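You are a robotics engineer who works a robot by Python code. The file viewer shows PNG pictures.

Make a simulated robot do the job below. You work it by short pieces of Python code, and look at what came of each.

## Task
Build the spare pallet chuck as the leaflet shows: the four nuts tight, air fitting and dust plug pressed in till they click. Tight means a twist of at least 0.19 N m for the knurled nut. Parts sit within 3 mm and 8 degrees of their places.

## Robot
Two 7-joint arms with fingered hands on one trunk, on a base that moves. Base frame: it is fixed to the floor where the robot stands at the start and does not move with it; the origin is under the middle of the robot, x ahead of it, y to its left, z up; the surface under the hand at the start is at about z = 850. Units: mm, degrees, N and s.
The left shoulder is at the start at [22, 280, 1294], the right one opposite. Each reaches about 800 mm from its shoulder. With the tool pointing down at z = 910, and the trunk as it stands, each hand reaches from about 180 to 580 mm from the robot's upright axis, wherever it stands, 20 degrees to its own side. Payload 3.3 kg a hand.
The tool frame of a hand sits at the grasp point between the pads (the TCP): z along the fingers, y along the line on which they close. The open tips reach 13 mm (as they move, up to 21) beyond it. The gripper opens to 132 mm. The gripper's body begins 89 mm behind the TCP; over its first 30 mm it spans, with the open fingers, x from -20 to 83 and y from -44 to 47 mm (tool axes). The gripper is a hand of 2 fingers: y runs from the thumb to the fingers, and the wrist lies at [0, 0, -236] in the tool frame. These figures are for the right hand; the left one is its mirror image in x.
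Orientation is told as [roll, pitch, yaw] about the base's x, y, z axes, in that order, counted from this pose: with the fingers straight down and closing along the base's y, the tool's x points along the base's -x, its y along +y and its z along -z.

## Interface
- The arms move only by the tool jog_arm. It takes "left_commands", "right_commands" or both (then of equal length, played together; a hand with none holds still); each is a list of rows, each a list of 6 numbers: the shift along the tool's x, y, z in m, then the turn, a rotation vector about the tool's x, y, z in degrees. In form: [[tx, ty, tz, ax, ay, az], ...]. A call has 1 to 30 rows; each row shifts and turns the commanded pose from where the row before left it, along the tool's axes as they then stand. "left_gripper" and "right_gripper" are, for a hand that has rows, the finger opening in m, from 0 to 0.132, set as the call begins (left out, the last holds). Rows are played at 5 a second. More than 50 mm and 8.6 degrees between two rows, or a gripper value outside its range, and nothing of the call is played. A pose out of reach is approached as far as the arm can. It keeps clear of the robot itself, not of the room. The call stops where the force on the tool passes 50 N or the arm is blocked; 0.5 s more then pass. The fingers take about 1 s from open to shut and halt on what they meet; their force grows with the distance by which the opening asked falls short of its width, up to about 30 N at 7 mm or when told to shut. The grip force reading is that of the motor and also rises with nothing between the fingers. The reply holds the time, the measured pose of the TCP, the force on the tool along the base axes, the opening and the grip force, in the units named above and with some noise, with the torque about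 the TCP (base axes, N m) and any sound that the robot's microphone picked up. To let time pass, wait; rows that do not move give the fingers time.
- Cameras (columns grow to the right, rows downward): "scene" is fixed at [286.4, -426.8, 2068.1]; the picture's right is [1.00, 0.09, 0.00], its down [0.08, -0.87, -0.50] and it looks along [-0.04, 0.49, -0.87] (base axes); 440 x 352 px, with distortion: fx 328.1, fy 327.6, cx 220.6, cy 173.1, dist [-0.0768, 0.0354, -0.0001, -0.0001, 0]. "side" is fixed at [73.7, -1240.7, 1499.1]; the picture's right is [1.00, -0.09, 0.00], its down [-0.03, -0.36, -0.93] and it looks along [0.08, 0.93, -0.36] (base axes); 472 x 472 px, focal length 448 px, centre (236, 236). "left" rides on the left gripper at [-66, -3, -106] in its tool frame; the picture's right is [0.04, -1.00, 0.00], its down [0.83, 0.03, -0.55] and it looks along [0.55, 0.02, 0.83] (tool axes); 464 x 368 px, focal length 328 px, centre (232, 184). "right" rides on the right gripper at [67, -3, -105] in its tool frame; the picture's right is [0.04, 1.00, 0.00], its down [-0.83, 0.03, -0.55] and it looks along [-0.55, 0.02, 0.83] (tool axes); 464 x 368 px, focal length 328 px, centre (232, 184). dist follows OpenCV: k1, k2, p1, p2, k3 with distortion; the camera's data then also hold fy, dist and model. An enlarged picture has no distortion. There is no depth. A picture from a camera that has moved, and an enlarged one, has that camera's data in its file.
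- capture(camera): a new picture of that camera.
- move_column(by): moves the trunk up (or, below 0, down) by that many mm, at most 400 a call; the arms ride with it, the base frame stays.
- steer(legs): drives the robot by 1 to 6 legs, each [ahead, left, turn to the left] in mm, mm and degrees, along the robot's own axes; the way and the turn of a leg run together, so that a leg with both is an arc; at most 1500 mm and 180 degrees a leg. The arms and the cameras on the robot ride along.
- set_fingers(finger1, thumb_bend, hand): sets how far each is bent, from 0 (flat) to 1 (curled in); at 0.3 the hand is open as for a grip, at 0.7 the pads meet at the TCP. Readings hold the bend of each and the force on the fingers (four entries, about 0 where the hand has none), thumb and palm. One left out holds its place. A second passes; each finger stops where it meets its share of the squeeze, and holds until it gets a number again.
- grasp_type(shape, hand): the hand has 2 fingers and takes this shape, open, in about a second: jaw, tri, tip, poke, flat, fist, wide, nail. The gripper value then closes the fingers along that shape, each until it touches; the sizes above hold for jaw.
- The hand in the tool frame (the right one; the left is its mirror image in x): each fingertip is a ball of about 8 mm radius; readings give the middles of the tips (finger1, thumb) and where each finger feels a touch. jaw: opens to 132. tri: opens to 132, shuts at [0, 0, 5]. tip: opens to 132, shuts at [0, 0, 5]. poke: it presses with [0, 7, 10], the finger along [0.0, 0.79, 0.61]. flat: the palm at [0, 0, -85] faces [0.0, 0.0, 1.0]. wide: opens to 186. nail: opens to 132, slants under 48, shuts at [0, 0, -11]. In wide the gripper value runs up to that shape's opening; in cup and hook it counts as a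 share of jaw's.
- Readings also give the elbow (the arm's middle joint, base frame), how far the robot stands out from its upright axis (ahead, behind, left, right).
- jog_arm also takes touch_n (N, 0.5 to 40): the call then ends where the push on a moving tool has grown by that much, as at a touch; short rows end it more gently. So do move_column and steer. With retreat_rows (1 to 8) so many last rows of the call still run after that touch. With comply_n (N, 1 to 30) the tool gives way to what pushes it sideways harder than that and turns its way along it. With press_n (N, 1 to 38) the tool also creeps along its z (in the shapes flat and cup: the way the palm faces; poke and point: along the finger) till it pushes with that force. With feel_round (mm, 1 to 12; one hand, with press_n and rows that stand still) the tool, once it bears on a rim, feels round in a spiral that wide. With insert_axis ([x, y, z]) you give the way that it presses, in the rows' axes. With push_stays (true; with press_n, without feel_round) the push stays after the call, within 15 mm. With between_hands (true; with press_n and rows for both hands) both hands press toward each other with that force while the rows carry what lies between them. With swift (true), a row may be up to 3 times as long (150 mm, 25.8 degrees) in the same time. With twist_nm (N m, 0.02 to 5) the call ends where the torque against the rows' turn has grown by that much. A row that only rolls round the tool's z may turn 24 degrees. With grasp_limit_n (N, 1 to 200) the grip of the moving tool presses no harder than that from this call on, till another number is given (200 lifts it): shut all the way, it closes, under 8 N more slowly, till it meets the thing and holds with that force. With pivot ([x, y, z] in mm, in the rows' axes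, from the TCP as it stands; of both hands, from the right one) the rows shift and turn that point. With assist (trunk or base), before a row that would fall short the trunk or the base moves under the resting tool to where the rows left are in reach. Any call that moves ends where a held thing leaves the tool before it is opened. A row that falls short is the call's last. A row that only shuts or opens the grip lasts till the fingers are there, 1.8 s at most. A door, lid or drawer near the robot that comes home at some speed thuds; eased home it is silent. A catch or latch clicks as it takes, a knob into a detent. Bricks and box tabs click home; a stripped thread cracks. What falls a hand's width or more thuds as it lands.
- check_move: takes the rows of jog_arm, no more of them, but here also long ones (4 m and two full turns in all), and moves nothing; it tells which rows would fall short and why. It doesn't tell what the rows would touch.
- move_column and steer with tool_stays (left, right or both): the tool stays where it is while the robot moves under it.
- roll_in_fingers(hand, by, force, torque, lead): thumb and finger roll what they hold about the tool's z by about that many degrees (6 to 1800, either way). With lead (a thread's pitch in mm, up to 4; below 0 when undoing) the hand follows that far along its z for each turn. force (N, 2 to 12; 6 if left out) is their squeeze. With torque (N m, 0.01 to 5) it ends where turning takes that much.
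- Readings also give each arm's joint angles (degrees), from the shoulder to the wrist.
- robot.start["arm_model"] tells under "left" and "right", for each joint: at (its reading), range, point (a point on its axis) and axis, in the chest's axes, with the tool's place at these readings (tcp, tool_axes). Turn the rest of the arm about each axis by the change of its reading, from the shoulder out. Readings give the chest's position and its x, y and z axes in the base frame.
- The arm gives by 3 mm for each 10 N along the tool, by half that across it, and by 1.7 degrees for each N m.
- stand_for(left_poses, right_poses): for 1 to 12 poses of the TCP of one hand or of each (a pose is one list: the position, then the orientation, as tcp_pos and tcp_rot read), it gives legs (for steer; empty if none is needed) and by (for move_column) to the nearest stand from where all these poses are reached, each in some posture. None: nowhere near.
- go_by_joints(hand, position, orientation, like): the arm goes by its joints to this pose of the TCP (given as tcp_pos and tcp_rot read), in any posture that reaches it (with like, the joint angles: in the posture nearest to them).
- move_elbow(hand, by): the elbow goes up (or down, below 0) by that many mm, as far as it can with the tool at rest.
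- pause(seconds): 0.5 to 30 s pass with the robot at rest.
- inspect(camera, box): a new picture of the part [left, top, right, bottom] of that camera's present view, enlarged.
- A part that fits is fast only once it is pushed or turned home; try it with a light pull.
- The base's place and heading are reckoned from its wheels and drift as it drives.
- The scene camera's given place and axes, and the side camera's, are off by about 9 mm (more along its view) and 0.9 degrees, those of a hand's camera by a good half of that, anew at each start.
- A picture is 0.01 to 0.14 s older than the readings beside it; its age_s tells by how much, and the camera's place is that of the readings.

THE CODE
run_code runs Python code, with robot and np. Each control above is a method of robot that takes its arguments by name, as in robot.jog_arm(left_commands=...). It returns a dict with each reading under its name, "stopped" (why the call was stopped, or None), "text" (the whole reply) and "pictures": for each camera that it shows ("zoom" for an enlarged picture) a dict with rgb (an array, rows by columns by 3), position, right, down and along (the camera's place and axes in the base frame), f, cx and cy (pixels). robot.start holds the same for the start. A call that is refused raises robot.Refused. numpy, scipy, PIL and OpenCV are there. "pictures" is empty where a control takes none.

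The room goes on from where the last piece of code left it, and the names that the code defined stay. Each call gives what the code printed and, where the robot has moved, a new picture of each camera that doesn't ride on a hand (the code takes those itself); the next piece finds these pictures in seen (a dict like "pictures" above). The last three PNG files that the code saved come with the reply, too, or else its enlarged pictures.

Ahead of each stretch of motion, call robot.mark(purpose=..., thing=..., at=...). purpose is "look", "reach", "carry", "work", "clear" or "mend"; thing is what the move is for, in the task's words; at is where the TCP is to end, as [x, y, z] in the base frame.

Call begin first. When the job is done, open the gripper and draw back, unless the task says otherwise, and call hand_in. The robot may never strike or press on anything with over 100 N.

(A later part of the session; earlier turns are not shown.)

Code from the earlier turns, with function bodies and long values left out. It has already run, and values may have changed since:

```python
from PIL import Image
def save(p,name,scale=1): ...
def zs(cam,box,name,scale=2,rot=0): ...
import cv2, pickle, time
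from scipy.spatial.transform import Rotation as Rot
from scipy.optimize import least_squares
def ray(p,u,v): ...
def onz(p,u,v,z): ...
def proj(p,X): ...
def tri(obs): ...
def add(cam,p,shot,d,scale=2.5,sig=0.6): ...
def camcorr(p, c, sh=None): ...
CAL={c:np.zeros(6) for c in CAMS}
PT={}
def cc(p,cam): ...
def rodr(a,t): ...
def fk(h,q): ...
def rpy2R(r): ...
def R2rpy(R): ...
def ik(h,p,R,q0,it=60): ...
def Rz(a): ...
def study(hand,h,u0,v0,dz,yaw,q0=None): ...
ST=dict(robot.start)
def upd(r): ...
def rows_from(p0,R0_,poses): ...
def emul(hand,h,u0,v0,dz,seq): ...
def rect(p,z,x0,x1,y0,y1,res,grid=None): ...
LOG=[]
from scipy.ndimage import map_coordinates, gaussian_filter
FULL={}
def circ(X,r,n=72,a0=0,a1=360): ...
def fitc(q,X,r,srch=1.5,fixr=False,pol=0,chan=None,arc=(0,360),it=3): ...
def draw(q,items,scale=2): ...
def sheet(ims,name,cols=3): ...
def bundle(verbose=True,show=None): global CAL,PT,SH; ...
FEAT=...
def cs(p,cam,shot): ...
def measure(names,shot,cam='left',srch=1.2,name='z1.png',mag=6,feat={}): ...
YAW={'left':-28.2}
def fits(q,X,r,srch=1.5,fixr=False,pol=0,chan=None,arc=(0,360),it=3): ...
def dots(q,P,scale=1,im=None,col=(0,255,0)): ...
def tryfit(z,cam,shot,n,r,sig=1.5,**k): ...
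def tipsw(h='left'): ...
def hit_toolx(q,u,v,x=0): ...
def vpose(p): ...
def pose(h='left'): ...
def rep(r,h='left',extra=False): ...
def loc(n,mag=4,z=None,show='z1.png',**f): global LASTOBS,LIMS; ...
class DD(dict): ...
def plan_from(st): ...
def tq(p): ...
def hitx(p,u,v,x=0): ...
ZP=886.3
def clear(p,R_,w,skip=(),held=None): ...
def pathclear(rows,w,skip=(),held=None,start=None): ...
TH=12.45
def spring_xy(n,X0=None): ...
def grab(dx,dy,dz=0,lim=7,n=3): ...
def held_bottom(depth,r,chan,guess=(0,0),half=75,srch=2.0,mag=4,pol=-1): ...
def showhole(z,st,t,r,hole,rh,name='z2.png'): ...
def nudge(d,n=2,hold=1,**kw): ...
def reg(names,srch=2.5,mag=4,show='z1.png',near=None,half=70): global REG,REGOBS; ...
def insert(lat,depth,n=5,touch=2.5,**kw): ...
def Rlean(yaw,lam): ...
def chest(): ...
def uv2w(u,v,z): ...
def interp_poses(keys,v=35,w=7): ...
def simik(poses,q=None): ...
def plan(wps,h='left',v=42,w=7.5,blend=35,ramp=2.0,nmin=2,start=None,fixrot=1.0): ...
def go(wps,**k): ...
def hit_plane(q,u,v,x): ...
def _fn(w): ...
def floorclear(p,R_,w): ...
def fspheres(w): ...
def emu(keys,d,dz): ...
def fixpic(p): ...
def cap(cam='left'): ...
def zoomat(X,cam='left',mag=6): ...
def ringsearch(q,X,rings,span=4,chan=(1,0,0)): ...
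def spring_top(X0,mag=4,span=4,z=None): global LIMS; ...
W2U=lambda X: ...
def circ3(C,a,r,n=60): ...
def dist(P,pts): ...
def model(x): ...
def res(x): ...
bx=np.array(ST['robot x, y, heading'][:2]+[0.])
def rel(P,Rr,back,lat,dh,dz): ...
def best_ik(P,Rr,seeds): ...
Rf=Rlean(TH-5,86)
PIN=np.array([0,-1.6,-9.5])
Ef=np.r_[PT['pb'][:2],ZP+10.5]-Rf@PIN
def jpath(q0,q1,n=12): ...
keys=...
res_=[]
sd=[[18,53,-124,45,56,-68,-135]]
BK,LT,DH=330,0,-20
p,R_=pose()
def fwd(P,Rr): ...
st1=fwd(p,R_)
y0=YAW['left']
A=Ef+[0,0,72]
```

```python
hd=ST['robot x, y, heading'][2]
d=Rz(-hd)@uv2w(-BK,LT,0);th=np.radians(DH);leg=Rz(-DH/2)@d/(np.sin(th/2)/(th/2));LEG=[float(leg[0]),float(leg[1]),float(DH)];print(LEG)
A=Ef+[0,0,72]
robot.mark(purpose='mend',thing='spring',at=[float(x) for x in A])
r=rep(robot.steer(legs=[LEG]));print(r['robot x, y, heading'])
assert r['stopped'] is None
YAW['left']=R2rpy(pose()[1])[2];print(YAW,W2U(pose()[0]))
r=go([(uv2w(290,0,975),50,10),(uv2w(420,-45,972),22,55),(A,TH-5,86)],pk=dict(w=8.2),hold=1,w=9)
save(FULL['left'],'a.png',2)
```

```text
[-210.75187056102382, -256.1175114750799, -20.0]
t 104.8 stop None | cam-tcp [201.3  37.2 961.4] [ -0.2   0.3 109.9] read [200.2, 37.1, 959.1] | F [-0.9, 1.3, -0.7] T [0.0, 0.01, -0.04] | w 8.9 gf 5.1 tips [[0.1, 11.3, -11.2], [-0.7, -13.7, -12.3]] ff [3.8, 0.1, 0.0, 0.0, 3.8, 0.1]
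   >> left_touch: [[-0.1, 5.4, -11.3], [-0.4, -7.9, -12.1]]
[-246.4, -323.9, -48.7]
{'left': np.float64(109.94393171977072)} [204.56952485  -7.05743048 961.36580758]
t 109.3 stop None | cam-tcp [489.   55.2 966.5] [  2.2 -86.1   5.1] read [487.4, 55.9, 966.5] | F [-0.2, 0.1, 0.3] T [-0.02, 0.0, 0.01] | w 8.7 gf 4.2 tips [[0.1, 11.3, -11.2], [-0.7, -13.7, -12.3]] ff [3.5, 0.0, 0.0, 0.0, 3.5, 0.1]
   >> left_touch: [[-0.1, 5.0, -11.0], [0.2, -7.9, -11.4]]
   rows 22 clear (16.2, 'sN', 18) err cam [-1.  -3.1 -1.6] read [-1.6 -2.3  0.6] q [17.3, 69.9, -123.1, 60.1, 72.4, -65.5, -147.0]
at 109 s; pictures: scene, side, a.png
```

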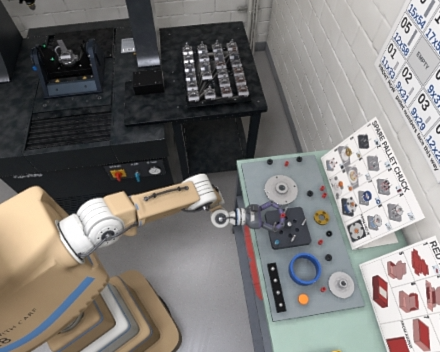

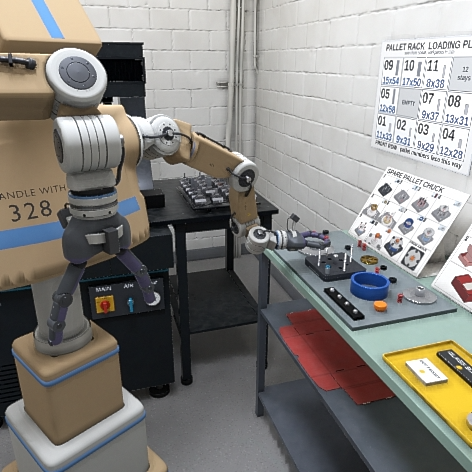

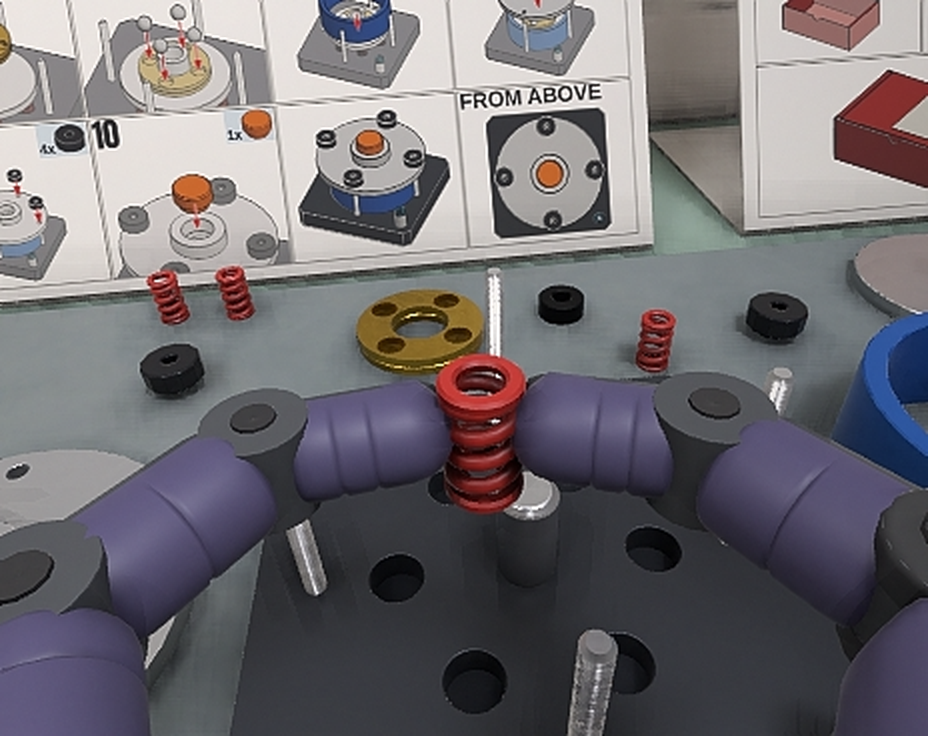

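```python
q=cc(FULL['left'],'left')
items=[(PT[n],FEAT[n]['r']) for n in ['pa','pb','pc','pd','pf','cg1','cg2','cg3','cg4','cv2','n1','n2']]+[(PT[n],3) for n in ['sN','sL','sF','sR']]
Image.fromarray(draw(q,items,2)).save('a.png')
for n in ['pb','pc','pf','cg1','cg3','n2']:
    X=loc(n,srch=4.5 if n[0]=='p' else 3.5,it=5)
```

```text
loc pb [477.57  56.13 886.29] d [-3.32  0.58] r 7.61 e 0.04
  loc pc [503.74  80.19 886.29] d [-3.85  0.31] r 7.57 e 0.03
  loc pf [519.24  10.69 886.29] d [-3.87  1.24] r 7.55 e 0.03
  loc cg1 [639.83  78.39 873.6 ] d [-3.08 -1.94] r 9.76 e 0.24
  loc cg3 [661.18 118.62 873.61] d [-1.29  0.21] r 5.31 e 0.18
  loc n2 [612.7  201.99 878.4 ] d [1.5  0.98] r 4.74 e 0.28
at 109 s; pictures: a.png, z1.png
```

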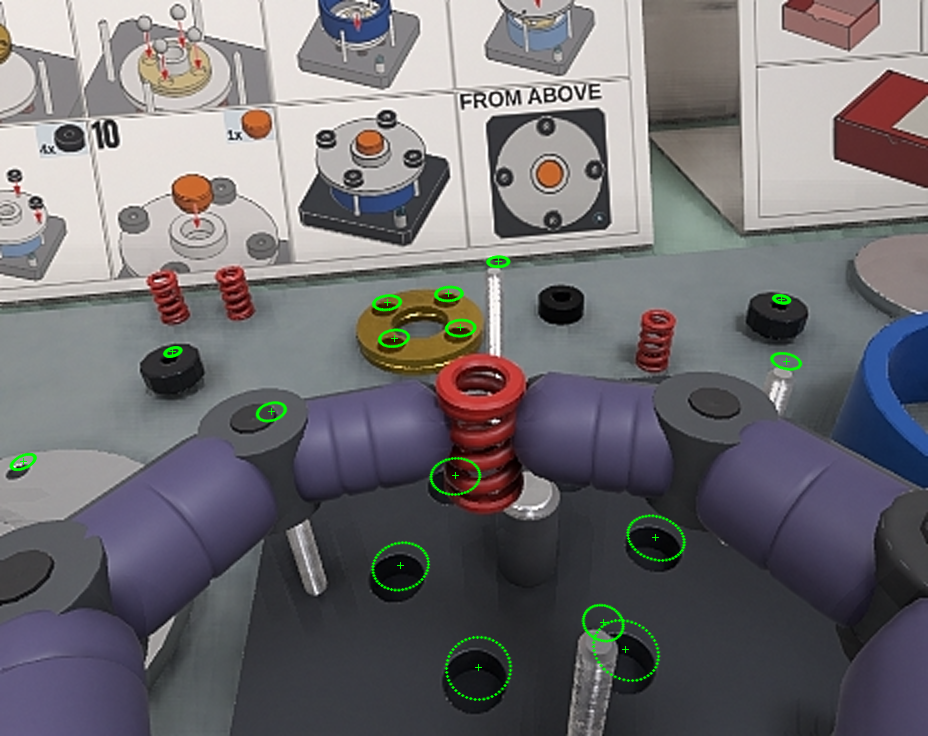

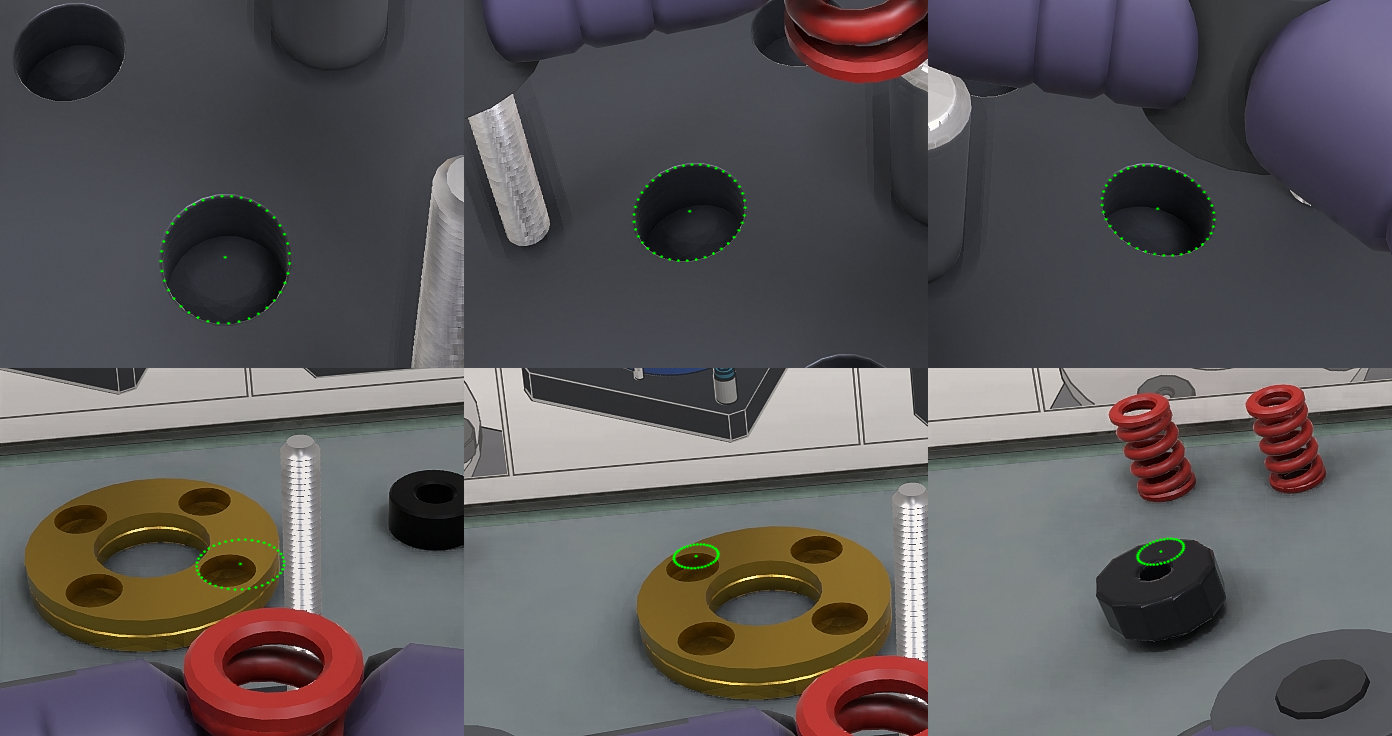

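```python
for n in ['sN','sL','sF','sR']: FEAT.setdefault(n,{'r':2.3,'srch':0.8})
def reg2(names,x0=None,sig=(4,4,4,.4,.4,.4),mag=4,srch=2.5,rounds=3,show='z1.png',arcs={}):
    x=np.zeros(6) if x0 is None else np.array(x0,float)
    Zs={n:zoomat(PT[n],'left',mag) for n in names}
    for k in range(rounds):
        obs=[];ims=[]
        for n,z in Zs.items():
            if z is None: continue
            f=dict(FEAT[n]);r=f.pop('r');f['srch']=min(f.get('srch',srch),srch) if k<rounds-1 else min(f.get('srch',1),1.0);q=camcorr(z,CAL['left'],x)
            if n in arcs: f.update(fixr=True,arc=arcs[n])
            X,r_,e=fitc(q,PT[n],r,**f)
            if e<0.09 and abs(r_-r)<0.04*r+0.15 and np.linalg.norm(X-PT[n])<4:
                im=dots(q,np.vstack([circ(X,r_,40),X]));cv2.putText(im,n,(4,16),0,.6,(255,255,0),1);ims.append(im);obs.append((n,z,proj(q,X)))
        def res(x): return np.concatenate([(proj(camcorr(z,CAL['left'],x),PT[n])-uv)/z['f']/0.0008 for n,z,uv in obs]+[x/np.array(sig)])
        s=least_squares(res,x,loss='soft_l1');x=s.x
    if show and ims: sheet(ims[:9],show,3)
    global REG;REG=x
    print('  reg',[o[0] for o in obs],x.round(2),'rms %.2f'%np.sqrt(np.mean(s.fun**2)))
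    return vpose(camcorr(FULL['left'],np.zeros(6),x))
st=reg2(['pb','pc','pf','cg1','cg2','cg3','cg4','n1','n2','cv2','sN'],x0=[1.8,-0.6,2.5,0,0,0])
print(st[0].round(2),W2U(st[0]+st[1]@PIN).round(2),W2U(PT['pb']).round(2),W2U(st[1][:,0]).round(3),W2U(st[1][:,2]).round(3))
q=camcorr(FULL['left'],CAL['left'],REG);Image.fromarray(draw(q,items,2)).save('a.png')
```

```text
reg ['pb', 'pc', 'pf', 'cg1', 'cg2', 'cg3', 'cg4', 'n1', 'n2', 'cv2'] [ 1.98 -0.55  1.56  0.01 -0.17 -0.14] rms 0.45
[491.27  54.45 968.38] [481.87 -53.48 968.99] [481.56 -49.44 886.29] [-0.064  0.008 -0.998] [ 0.994 -0.09  -0.064]
at 109 s; pictures: z1.png, a.png
```

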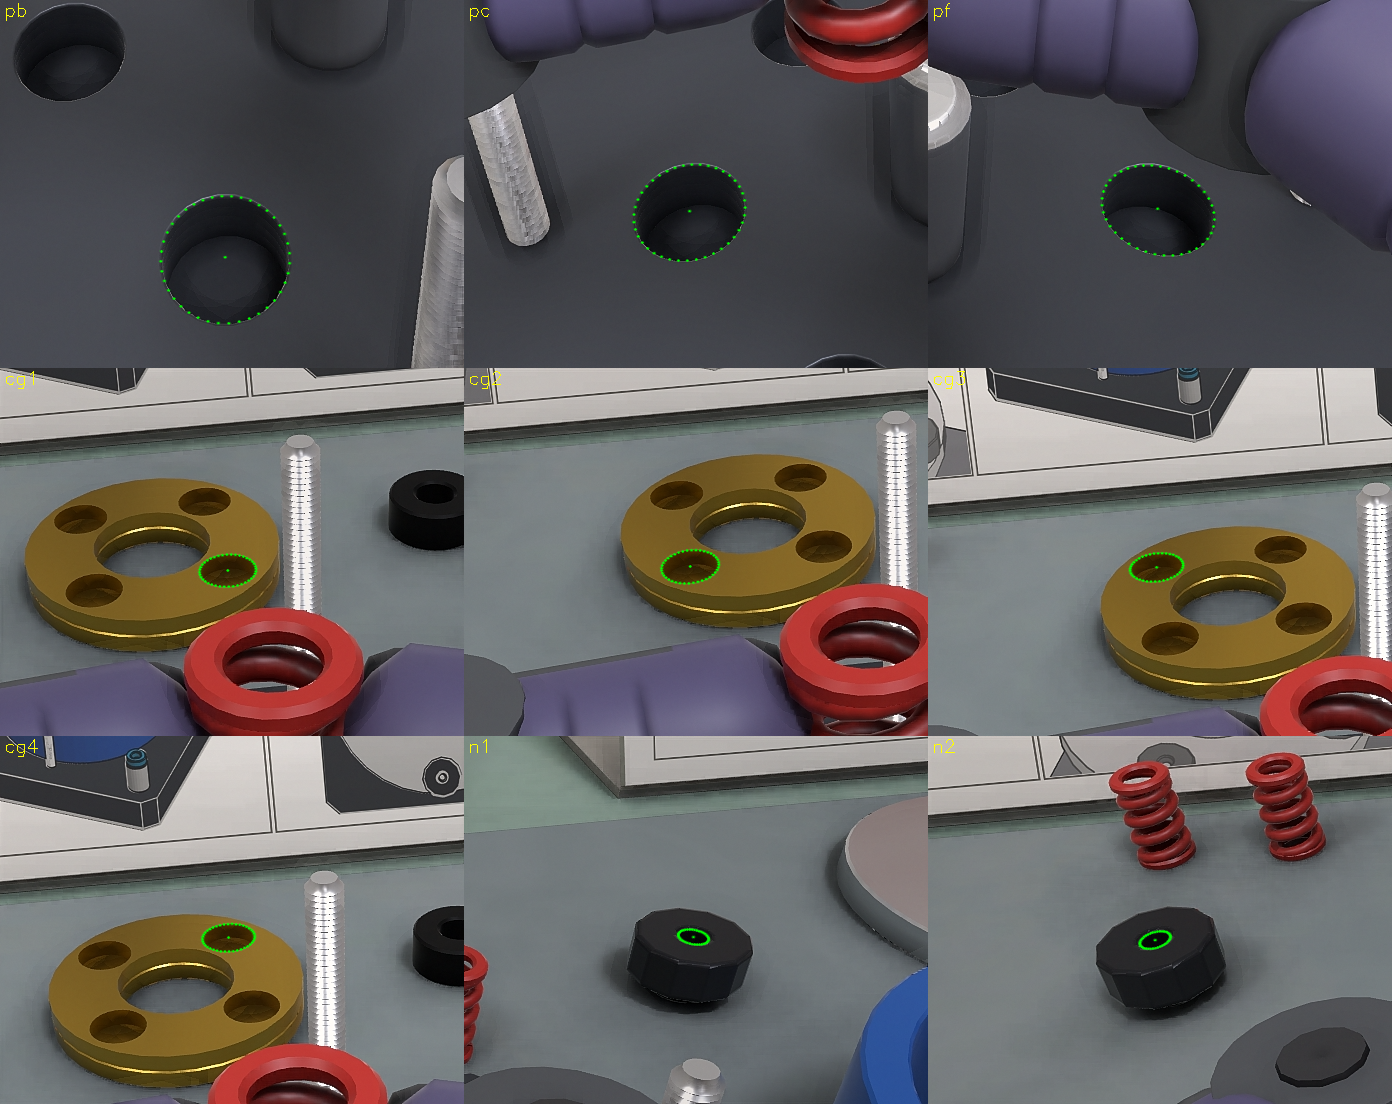

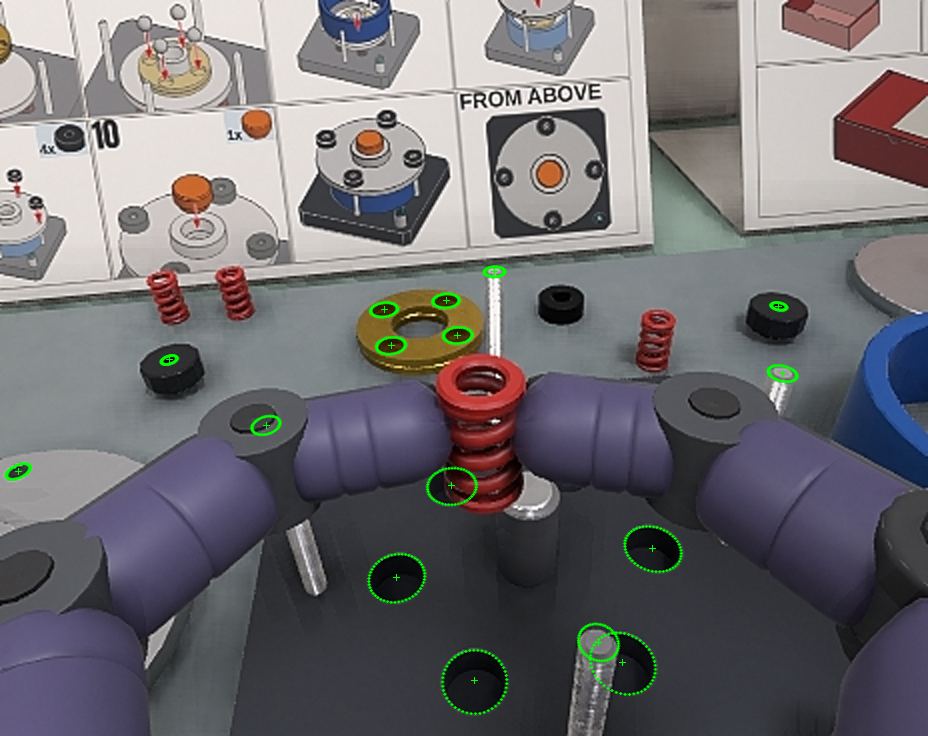

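```python
def spring_fit(x0,name='a.png',zfix=None,ax0=(1,0,0)):
    p,R_=pose();C0=np.array(x0[:3]);z=zoomat(p+R_@(C0+np.array([12,0,0])),'left',4);q=tq(z)
    im=gaussian_filter(np.asarray(z['rgb']).astype(float)@np.array([1,0,0.]),1.0)
    red=gaussian_filter(np.asarray(z['rgb']).astype(float)@np.array([1,-.5,-.5]),1.0)
    def S(I,P): uv=proj(q,P)-0.5;return map_coordinates(I,[uv[:,1],uv[:,0]],order=1,mode='nearest')
    def sc(x):
        C,a=model(x);s=0
        for r_,sg in((4.55,0),(6.5,0)):
            s+=np.tanh(np.abs(S(im,circ3(C,a,r_+.12))-S(im,circ3(C,a,r_-.12)))/8).mean()
        P1=circ3(C+a*23.5,a,7.15);P0=circ3(C+a*23.5,a,6.85);m=(P1-C-a*23.5)[:,2]<-1.5
        return s+np.tanh((S(red,P0)-S(red,P1))[m]/15).mean()
    from scipy.optimize import differential_evolution as de
    b=[(x0[0]-1.5,x0[0]+1.5),(x0[1]-1,x0[1]+1),(x0[2]-1.5,x0[2]+1.5),(-.06,.06),(-.12,.12)]
    s=de(lambda x:-sc(x),b,seed=0,tol=1e-3,maxiter=80,popsize=15);C,a=model(s.x)
    I=cv2.resize(np.asarray(z['rgb']).astype('uint8'),None,fx=2,fy=2,interpolation=cv2.INTER_CUBIC)
    for P in (circ3(C,a,6.5),circ3(C,a,4.55),circ3(C+a*23.5,a,7)):
        for u,v in proj(q,P)*2: cv2.circle(I,(int(u),int(v)),1,(0,255,0),-1)
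    Image.fromarray(I).save(name)
    print('top',C.round(2),'tilt',np.degrees(a[1:]).round(1),'bottom',(C+24*a).round(2),'pinch',(C-a*C[0]/a[0]).round(2),'score %.2f'%-s.fun)
    return C,a
Cs,As=spring_fit([-8.5,-1.7,-9.5])
```

```text
top [-8.59 -1.7  -9.23] tilt [0.1 2.6] bottom [15.39 -1.63 -8.16] pinch [ 0.   -1.67 -8.85] score 2.62
at 109 s; pictures: a.png
```

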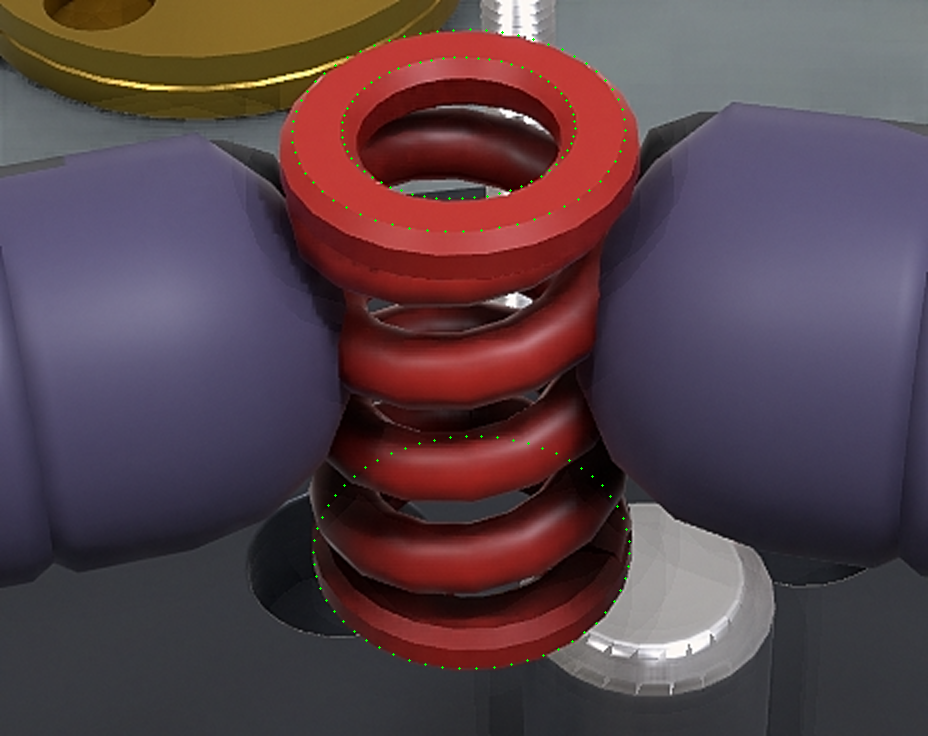

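```python
BOT=Cs+24*As
def line_rows(st,d,fr):
    """rows that shift by d (base axes) in shares fr, lateral part first"""
    d=np.array(d,float);fr=np.array(fr,float)/np.sum(fr);rows=[]
    lat=np.zeros(len(fr));k=max(1,min(2,len(fr)//2));lat[:k]=1/k
    for f_,l_ in zip(fr,lat): rows.append([float(x) for x in np.r_[st[1].T@np.r_[d[:2]*l_,d[2]*f_]/1000,0,0,0]])
    return rows
d=np.r_[PT['pb'][:2],ZP+12]-(st[0]+st[1]@BOT);print(d.round(2))
rows=line_rows(st,d,[4,9,13,13,10,5,2])+[[0.]*6]
print(pathclear(rows,9,start=st),robot.check_move(left_commands=rows)['text'][:60])
assert pathclear(rows,9,start=st)[0]>3
robot.mark(purpose='mend',thing='spring',at=[float(x) for x in st[0]+d])
r=rep(robot.jog_arm(left_commands=rows,touch_n=4))
st=reg2(['pb','pc','pd','pe','pf','cg1','cg2','cg3','cg4','n1','n2','cv2','cv1'],x0=REG)
print('bottom-hole',W2U(st[0]+st[1]@BOT-PT['pb']).round(2),W2U(st[1]@As).round(3),r['left_joint angles'])
save(FULL['left'],'a.png',2)
```

```text
[ -1.52   3.83 -55.25]
(5.7, 'sN', 2) every row is in reach
left fingertips at the last pose, as n
t 112.6 stop None | cam-tcp [485.3  60.9 911.1] [  1.2 -86.1   6.3] read [486.3, 61.7, 910.1] | F [-0.3, -0.1, 0.8] T [-0.02, 0.03, 0.0] | w 8.7 gf 5.0 tips [[0.1, 11.3, -11.2], [-0.7, -13.7, -12.3]] ff [3.5, 0.0, 0.0, 0.0, 3.5, 0.1]
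   >> left_touch: [[0.0, 5.0, -10.4], [0.4, -8.3, -11.4]]
  reg ['pb', 'pd', 'pe', 'cg1', 'cg2', 'cg3', 'cg4', 'cv1'] [ 4.44 -1.4   1.98  0.04 -0.01 -0.07] rms 0.35
bottom-hole [ 0.21  1.12 11.99] [-0.023  0.007 -1.   ] [11.8, 59.3, -120.5, 42.6, 53.0, -65.9, -126.2]
at 113 s; pictures: scene, side, z1.png, a.png
```

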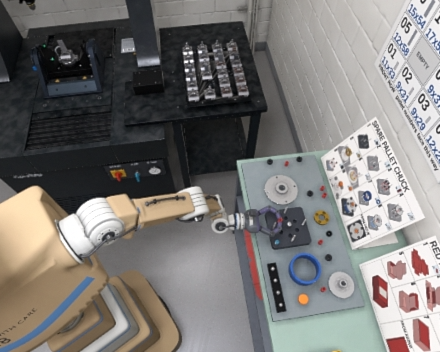

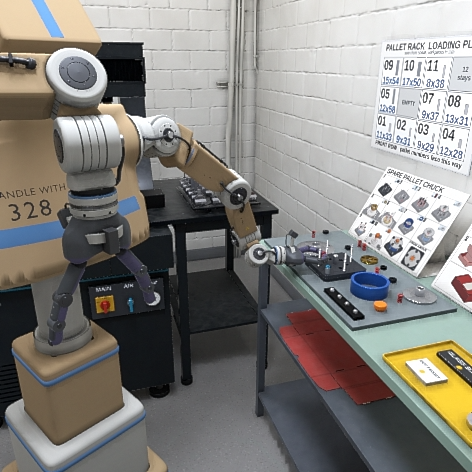

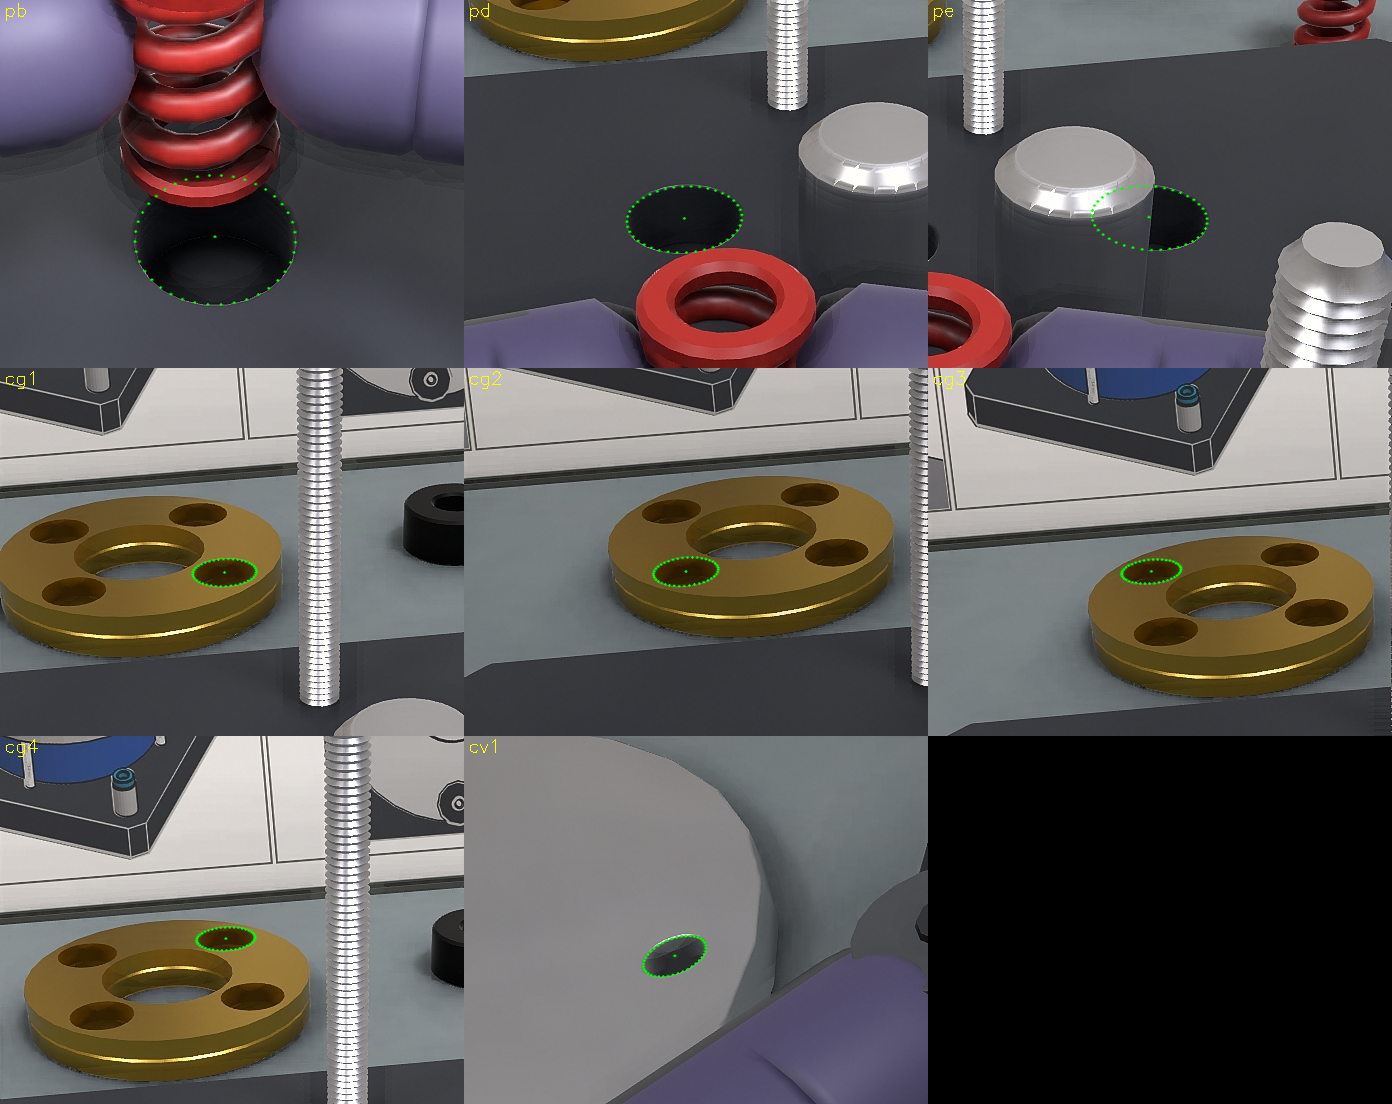

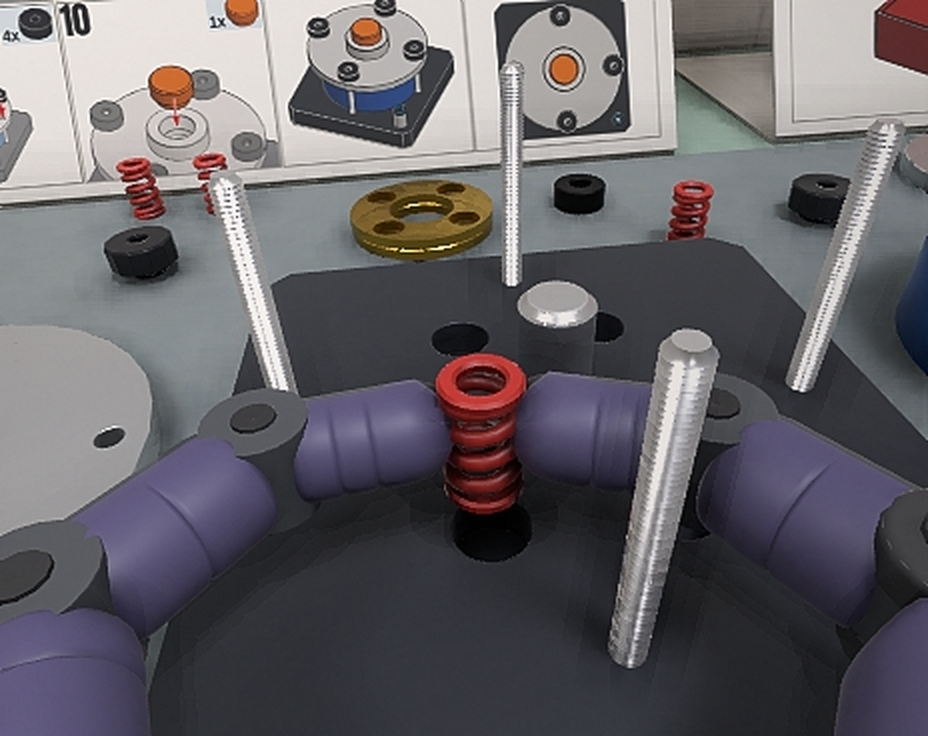

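```python
d=uv2w(0,-1.1,-10.4)
r=rep(robot.jog_arm(left_commands=line_rows(st,d,[3,4,2.5,1])+[[0.]*6],touch_n=3))
Cs,As=spring_fit([-8.5,-1.7,-9.3],'z2.png');BOT=Cs+24*As
st=reg2(['pb','pd','pe','cg1','cg2','cg3','cg4','n1','n2','cv2','cv1'],x0=REG,arcs={'pb':(187-75,187+75)},show=None)
print('bottom-hole',W2U(st[0]+st[1]@BOT-PT['pb']).round(2),W2U(st[1]@As).round(3),r['left_joint angles'])
z=zoomat(PT['pb'],'left',5);showhole(z,st,BOT,7,PT['pb'],7.7,'a.png')
```

```text
t 113.7 stop None | cam-tcp [487.4  59.1 900.9] [  3.2 -86.2   4.3] read [486.1, 60.6, 901.1] | F [0.3, 0.1, 0.3] T [-0.02, 0.03, -0.01] | w 8.7 gf 5.2 tips [[0.1, 11.3, -11.2], [-0.7, -13.7, -12.3]] ff [3.5, 0.0, 0.1, 0.0, 3.6, 0.1]
   >> left_touch: [[0.1, 5.5, -10.8], [0.3, -8.0, -11.9]]
top [-8.07 -1.72 -8.52] tilt [0.1 1.4] bottom [15.92 -1.67 -7.95] pinch [ 0.   -1.71 -8.32] score 2.61
  reg ['pb', 'pd', 'pe', 'cg1', 'cg2', 'cg3', 'cg4', 'cv1'] [ 3.03 -1.19  2.63 -0.07 -0.01 -0.17] rms 0.28
bottom-hole [ 0.66 -0.94  1.9 ] [-0.042  0.009 -0.999] [10.7, 57.0, -119.2, 38.7, 49.4, -65.0, -123.1]
at 114 s; pictures: scene, side, z2.png, a.png
```

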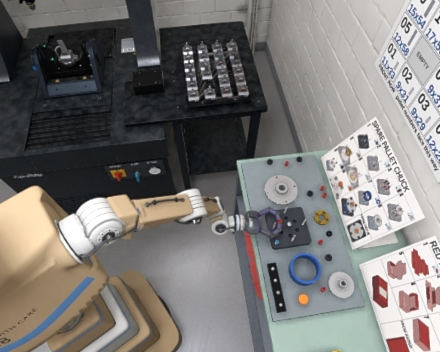

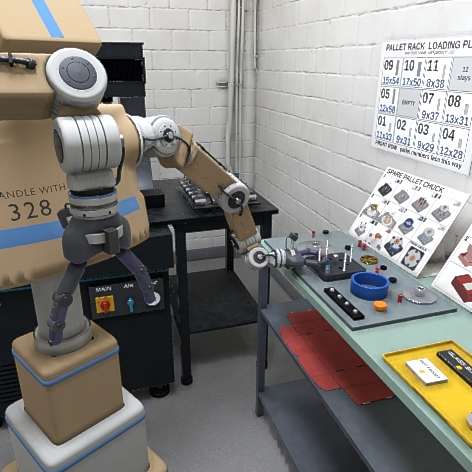

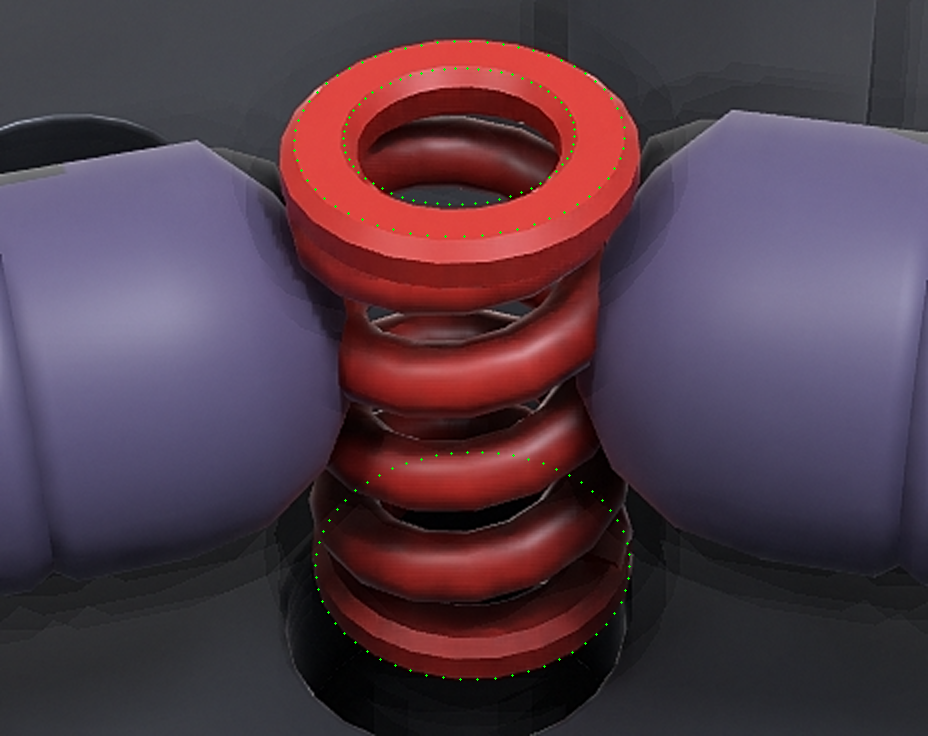

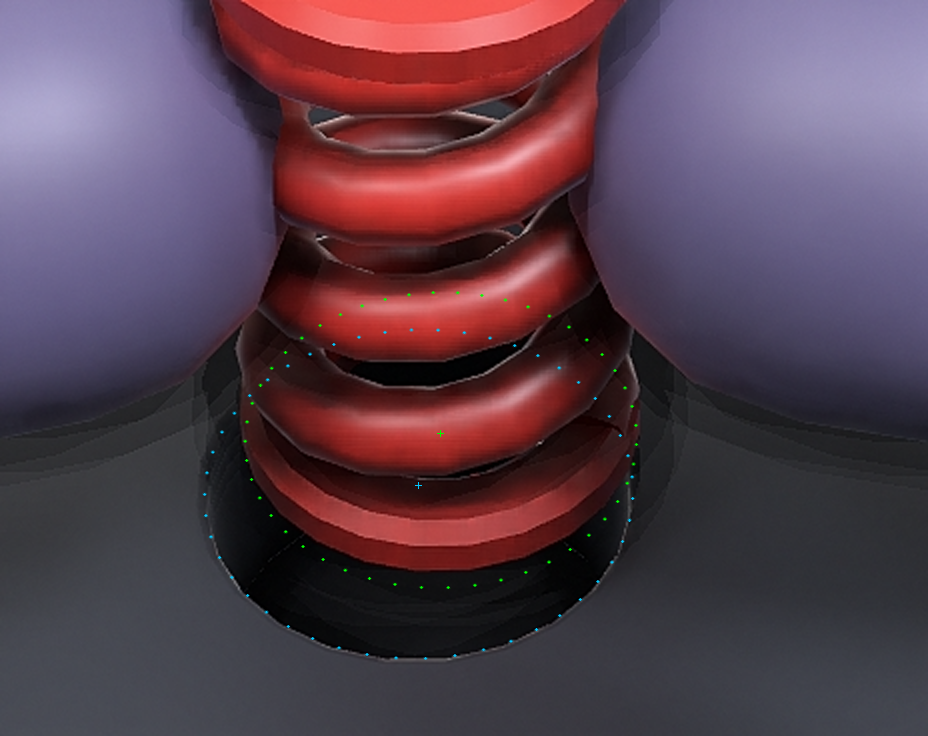

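```python
def chk_pb():
    global st
    st=reg2(['pb','pd','pe','cg1','cg2','cg3','cg4','n1','cv1'],x0=REG,arcs={'pb':(187-75,187+75)},show=None)
    print('bottom-hole',W2U(st[0]+st[1]@BOT-PT['pb']).round(2),W2U(st[1]@As).round(3))
    z=zoomat(PT['pb'],'left',5);showhole(z,st,BOT,7,PT['pb'],7.7,'a.png')
BOT=np.array([15.5,-1.67,-8.4])
d=uv2w(-0.2,0.8,-1.2)
r=rep(robot.jog_arm(left_commands=line_rows(st,d,[1,1])+[[0.]*6],touch_n=2))
chk_pb()
```

```text
t 114.5 stop None | cam-tcp [486.4  61.  899.2] [  2.  -86.1   5.4] read [486.5, 62.0, 898.9] | F [-0.6, -0.2, -0.8] T [-0.01, 0.03, -0.01] | w 8.7 gf 5.4 tips [[0.1, 11.3, -11.2], [-0.7, -13.7, -12.3]] ff [3.5, 0.0, 0.0, 0.1, 3.4, 0.0]
   >> left_touch: [[0.5, 5.4, -11.2], [0.2, -7.2, -11.2]]
  reg ['pb', 'pd', 'pe', 'cg1', 'cg2', 'cg3', 'cg4', 'cv1'] [ 3.21 -1.58  2.75  0.01 -0.01 -0.04] rms 0.30
bottom-hole [-0.13  1.04  0.81] [-0.043  0.009 -0.999]
at 115 s; pictures: scene, side, a.png
```

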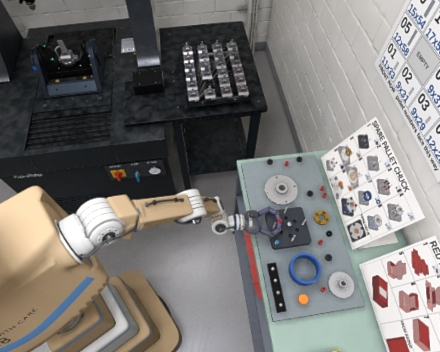

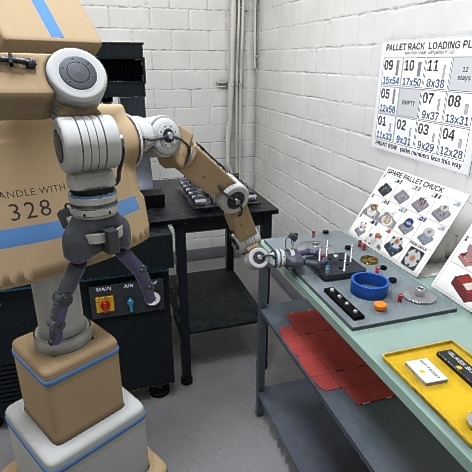

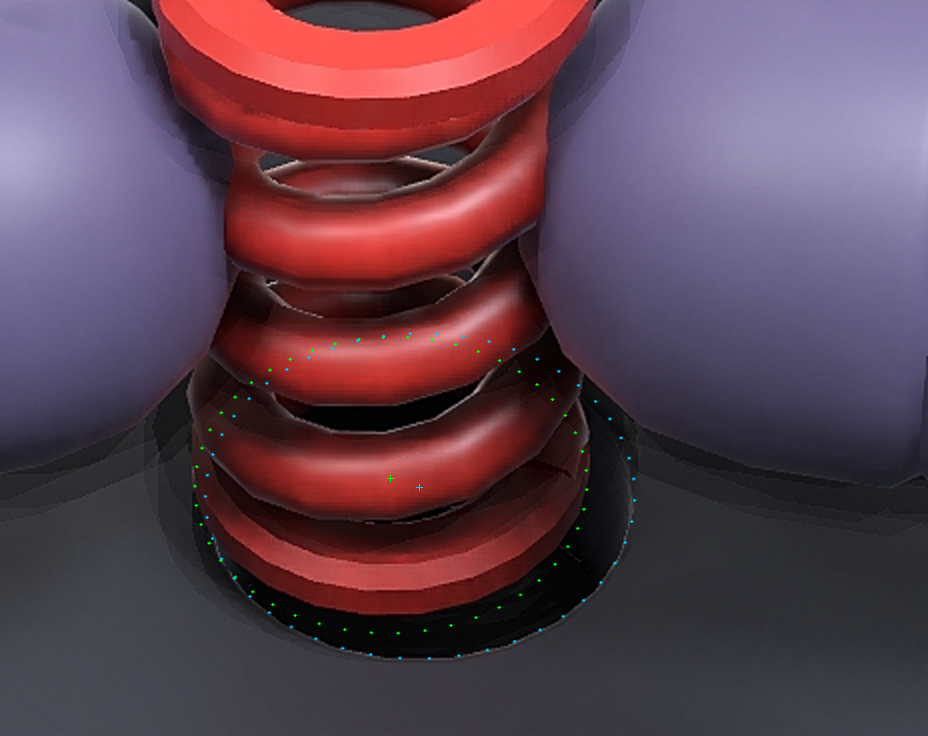

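```python
rows=[[float(x) for x in np.r_[st[1].T@uv2w(0,-0.45,0)/1000,0,0,0]]]+[[float(x) for x in np.r_[st[1].T@np.array([0,0,-1.05])/1000,0,0,0]]]*5
r=rep(robot.jog_arm(left_commands=rows,touch_n=2))
chk_pb()
```

```text
t 116.0 stop None | cam-tcp [486.2  58.9 894.9] [  0.3 -86.1   7.1] read [486.5, 60.2, 895.0] | F [-0.2, 0.0, 0.0] T [0.0, 0.01, 0.0] | w 8.7 gf 4.8 tips [[0.1, 11.3, -11.2], [-0.7, -13.7, -12.3]] ff [3.5, 0.0, 0.0, 0.0, 3.5, 0.1]
   >> left_touch: [[-0.1, 4.9, -10.7], [0.0, -8.5, -12.1]]
  reg ['pb', 'pd', 'pe', 'cg1', 'cg2', 'cg3', 'cg4', 'cv1'] [ 3.53 -0.82  2.    0.1   0.01 -0.09] rms 0.28
bottom-hole [-0.32 -0.28 -4.26] [-0.043  0.008 -0.999]
at 116 s; pictures: scene, side, a.png
```

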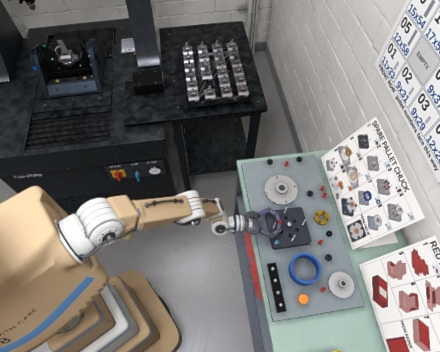

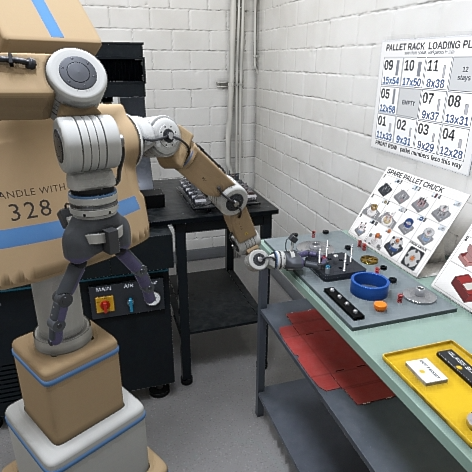

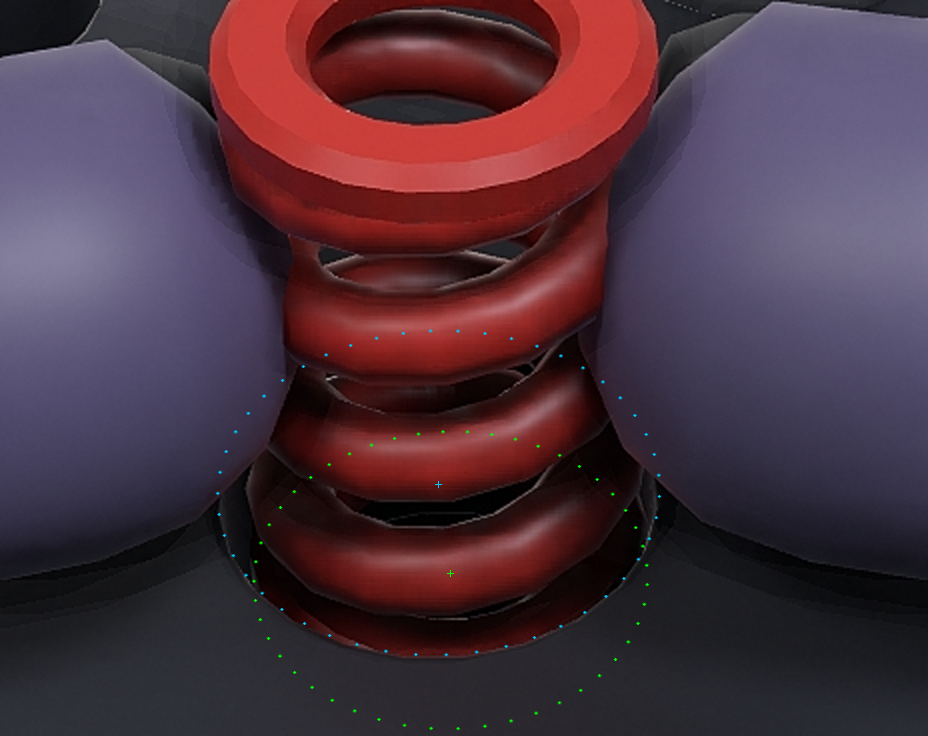

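```python
print(clear(st[0],st[1],21,skip=('plate',)),clear(st[0],st[1],21))
robot.mark(purpose='clear',thing='spring',at=[float(x) for x in st[0]])
r=rep(robot.jog_arm(left_commands=[[0.]*6]*2,left_gripper=0.021))
chk_pb();save(FULL['left'],'z2.png',2)
```

```text
(8.8, 'sN') (1.0, 'plate')
t 117.2 stop None | cam-tcp [486.4  59.  895.3] [  0.4 -86.2   7. ] read [486.6, 60.4, 895.3] | F [0.2, 0.2, -0.2] T [0.03, 0.01, -0.01] | w 20.7 gf 0.0 tips [[0.0, 19.1, -11.0], [0.4, -19.1, -11.1]] ff [0.0, 0.0, 0.0, 0.0, 0.0, 0.0]
   >> left_mean force: [-0.06, -0.13, -0.14]
  reg ['pd', 'pe', 'cg1', 'cg2', 'cg3', 'cg4', 'cv1'] [ 3.56 -0.71  1.99  0.09  0.01 -0.1 ] rms 0.30
bottom-hole [-0.1  -0.1  -3.93] [-0.043  0.008 -0.999]
at 117 s; pictures: scene, side, a.png, z2.png
```

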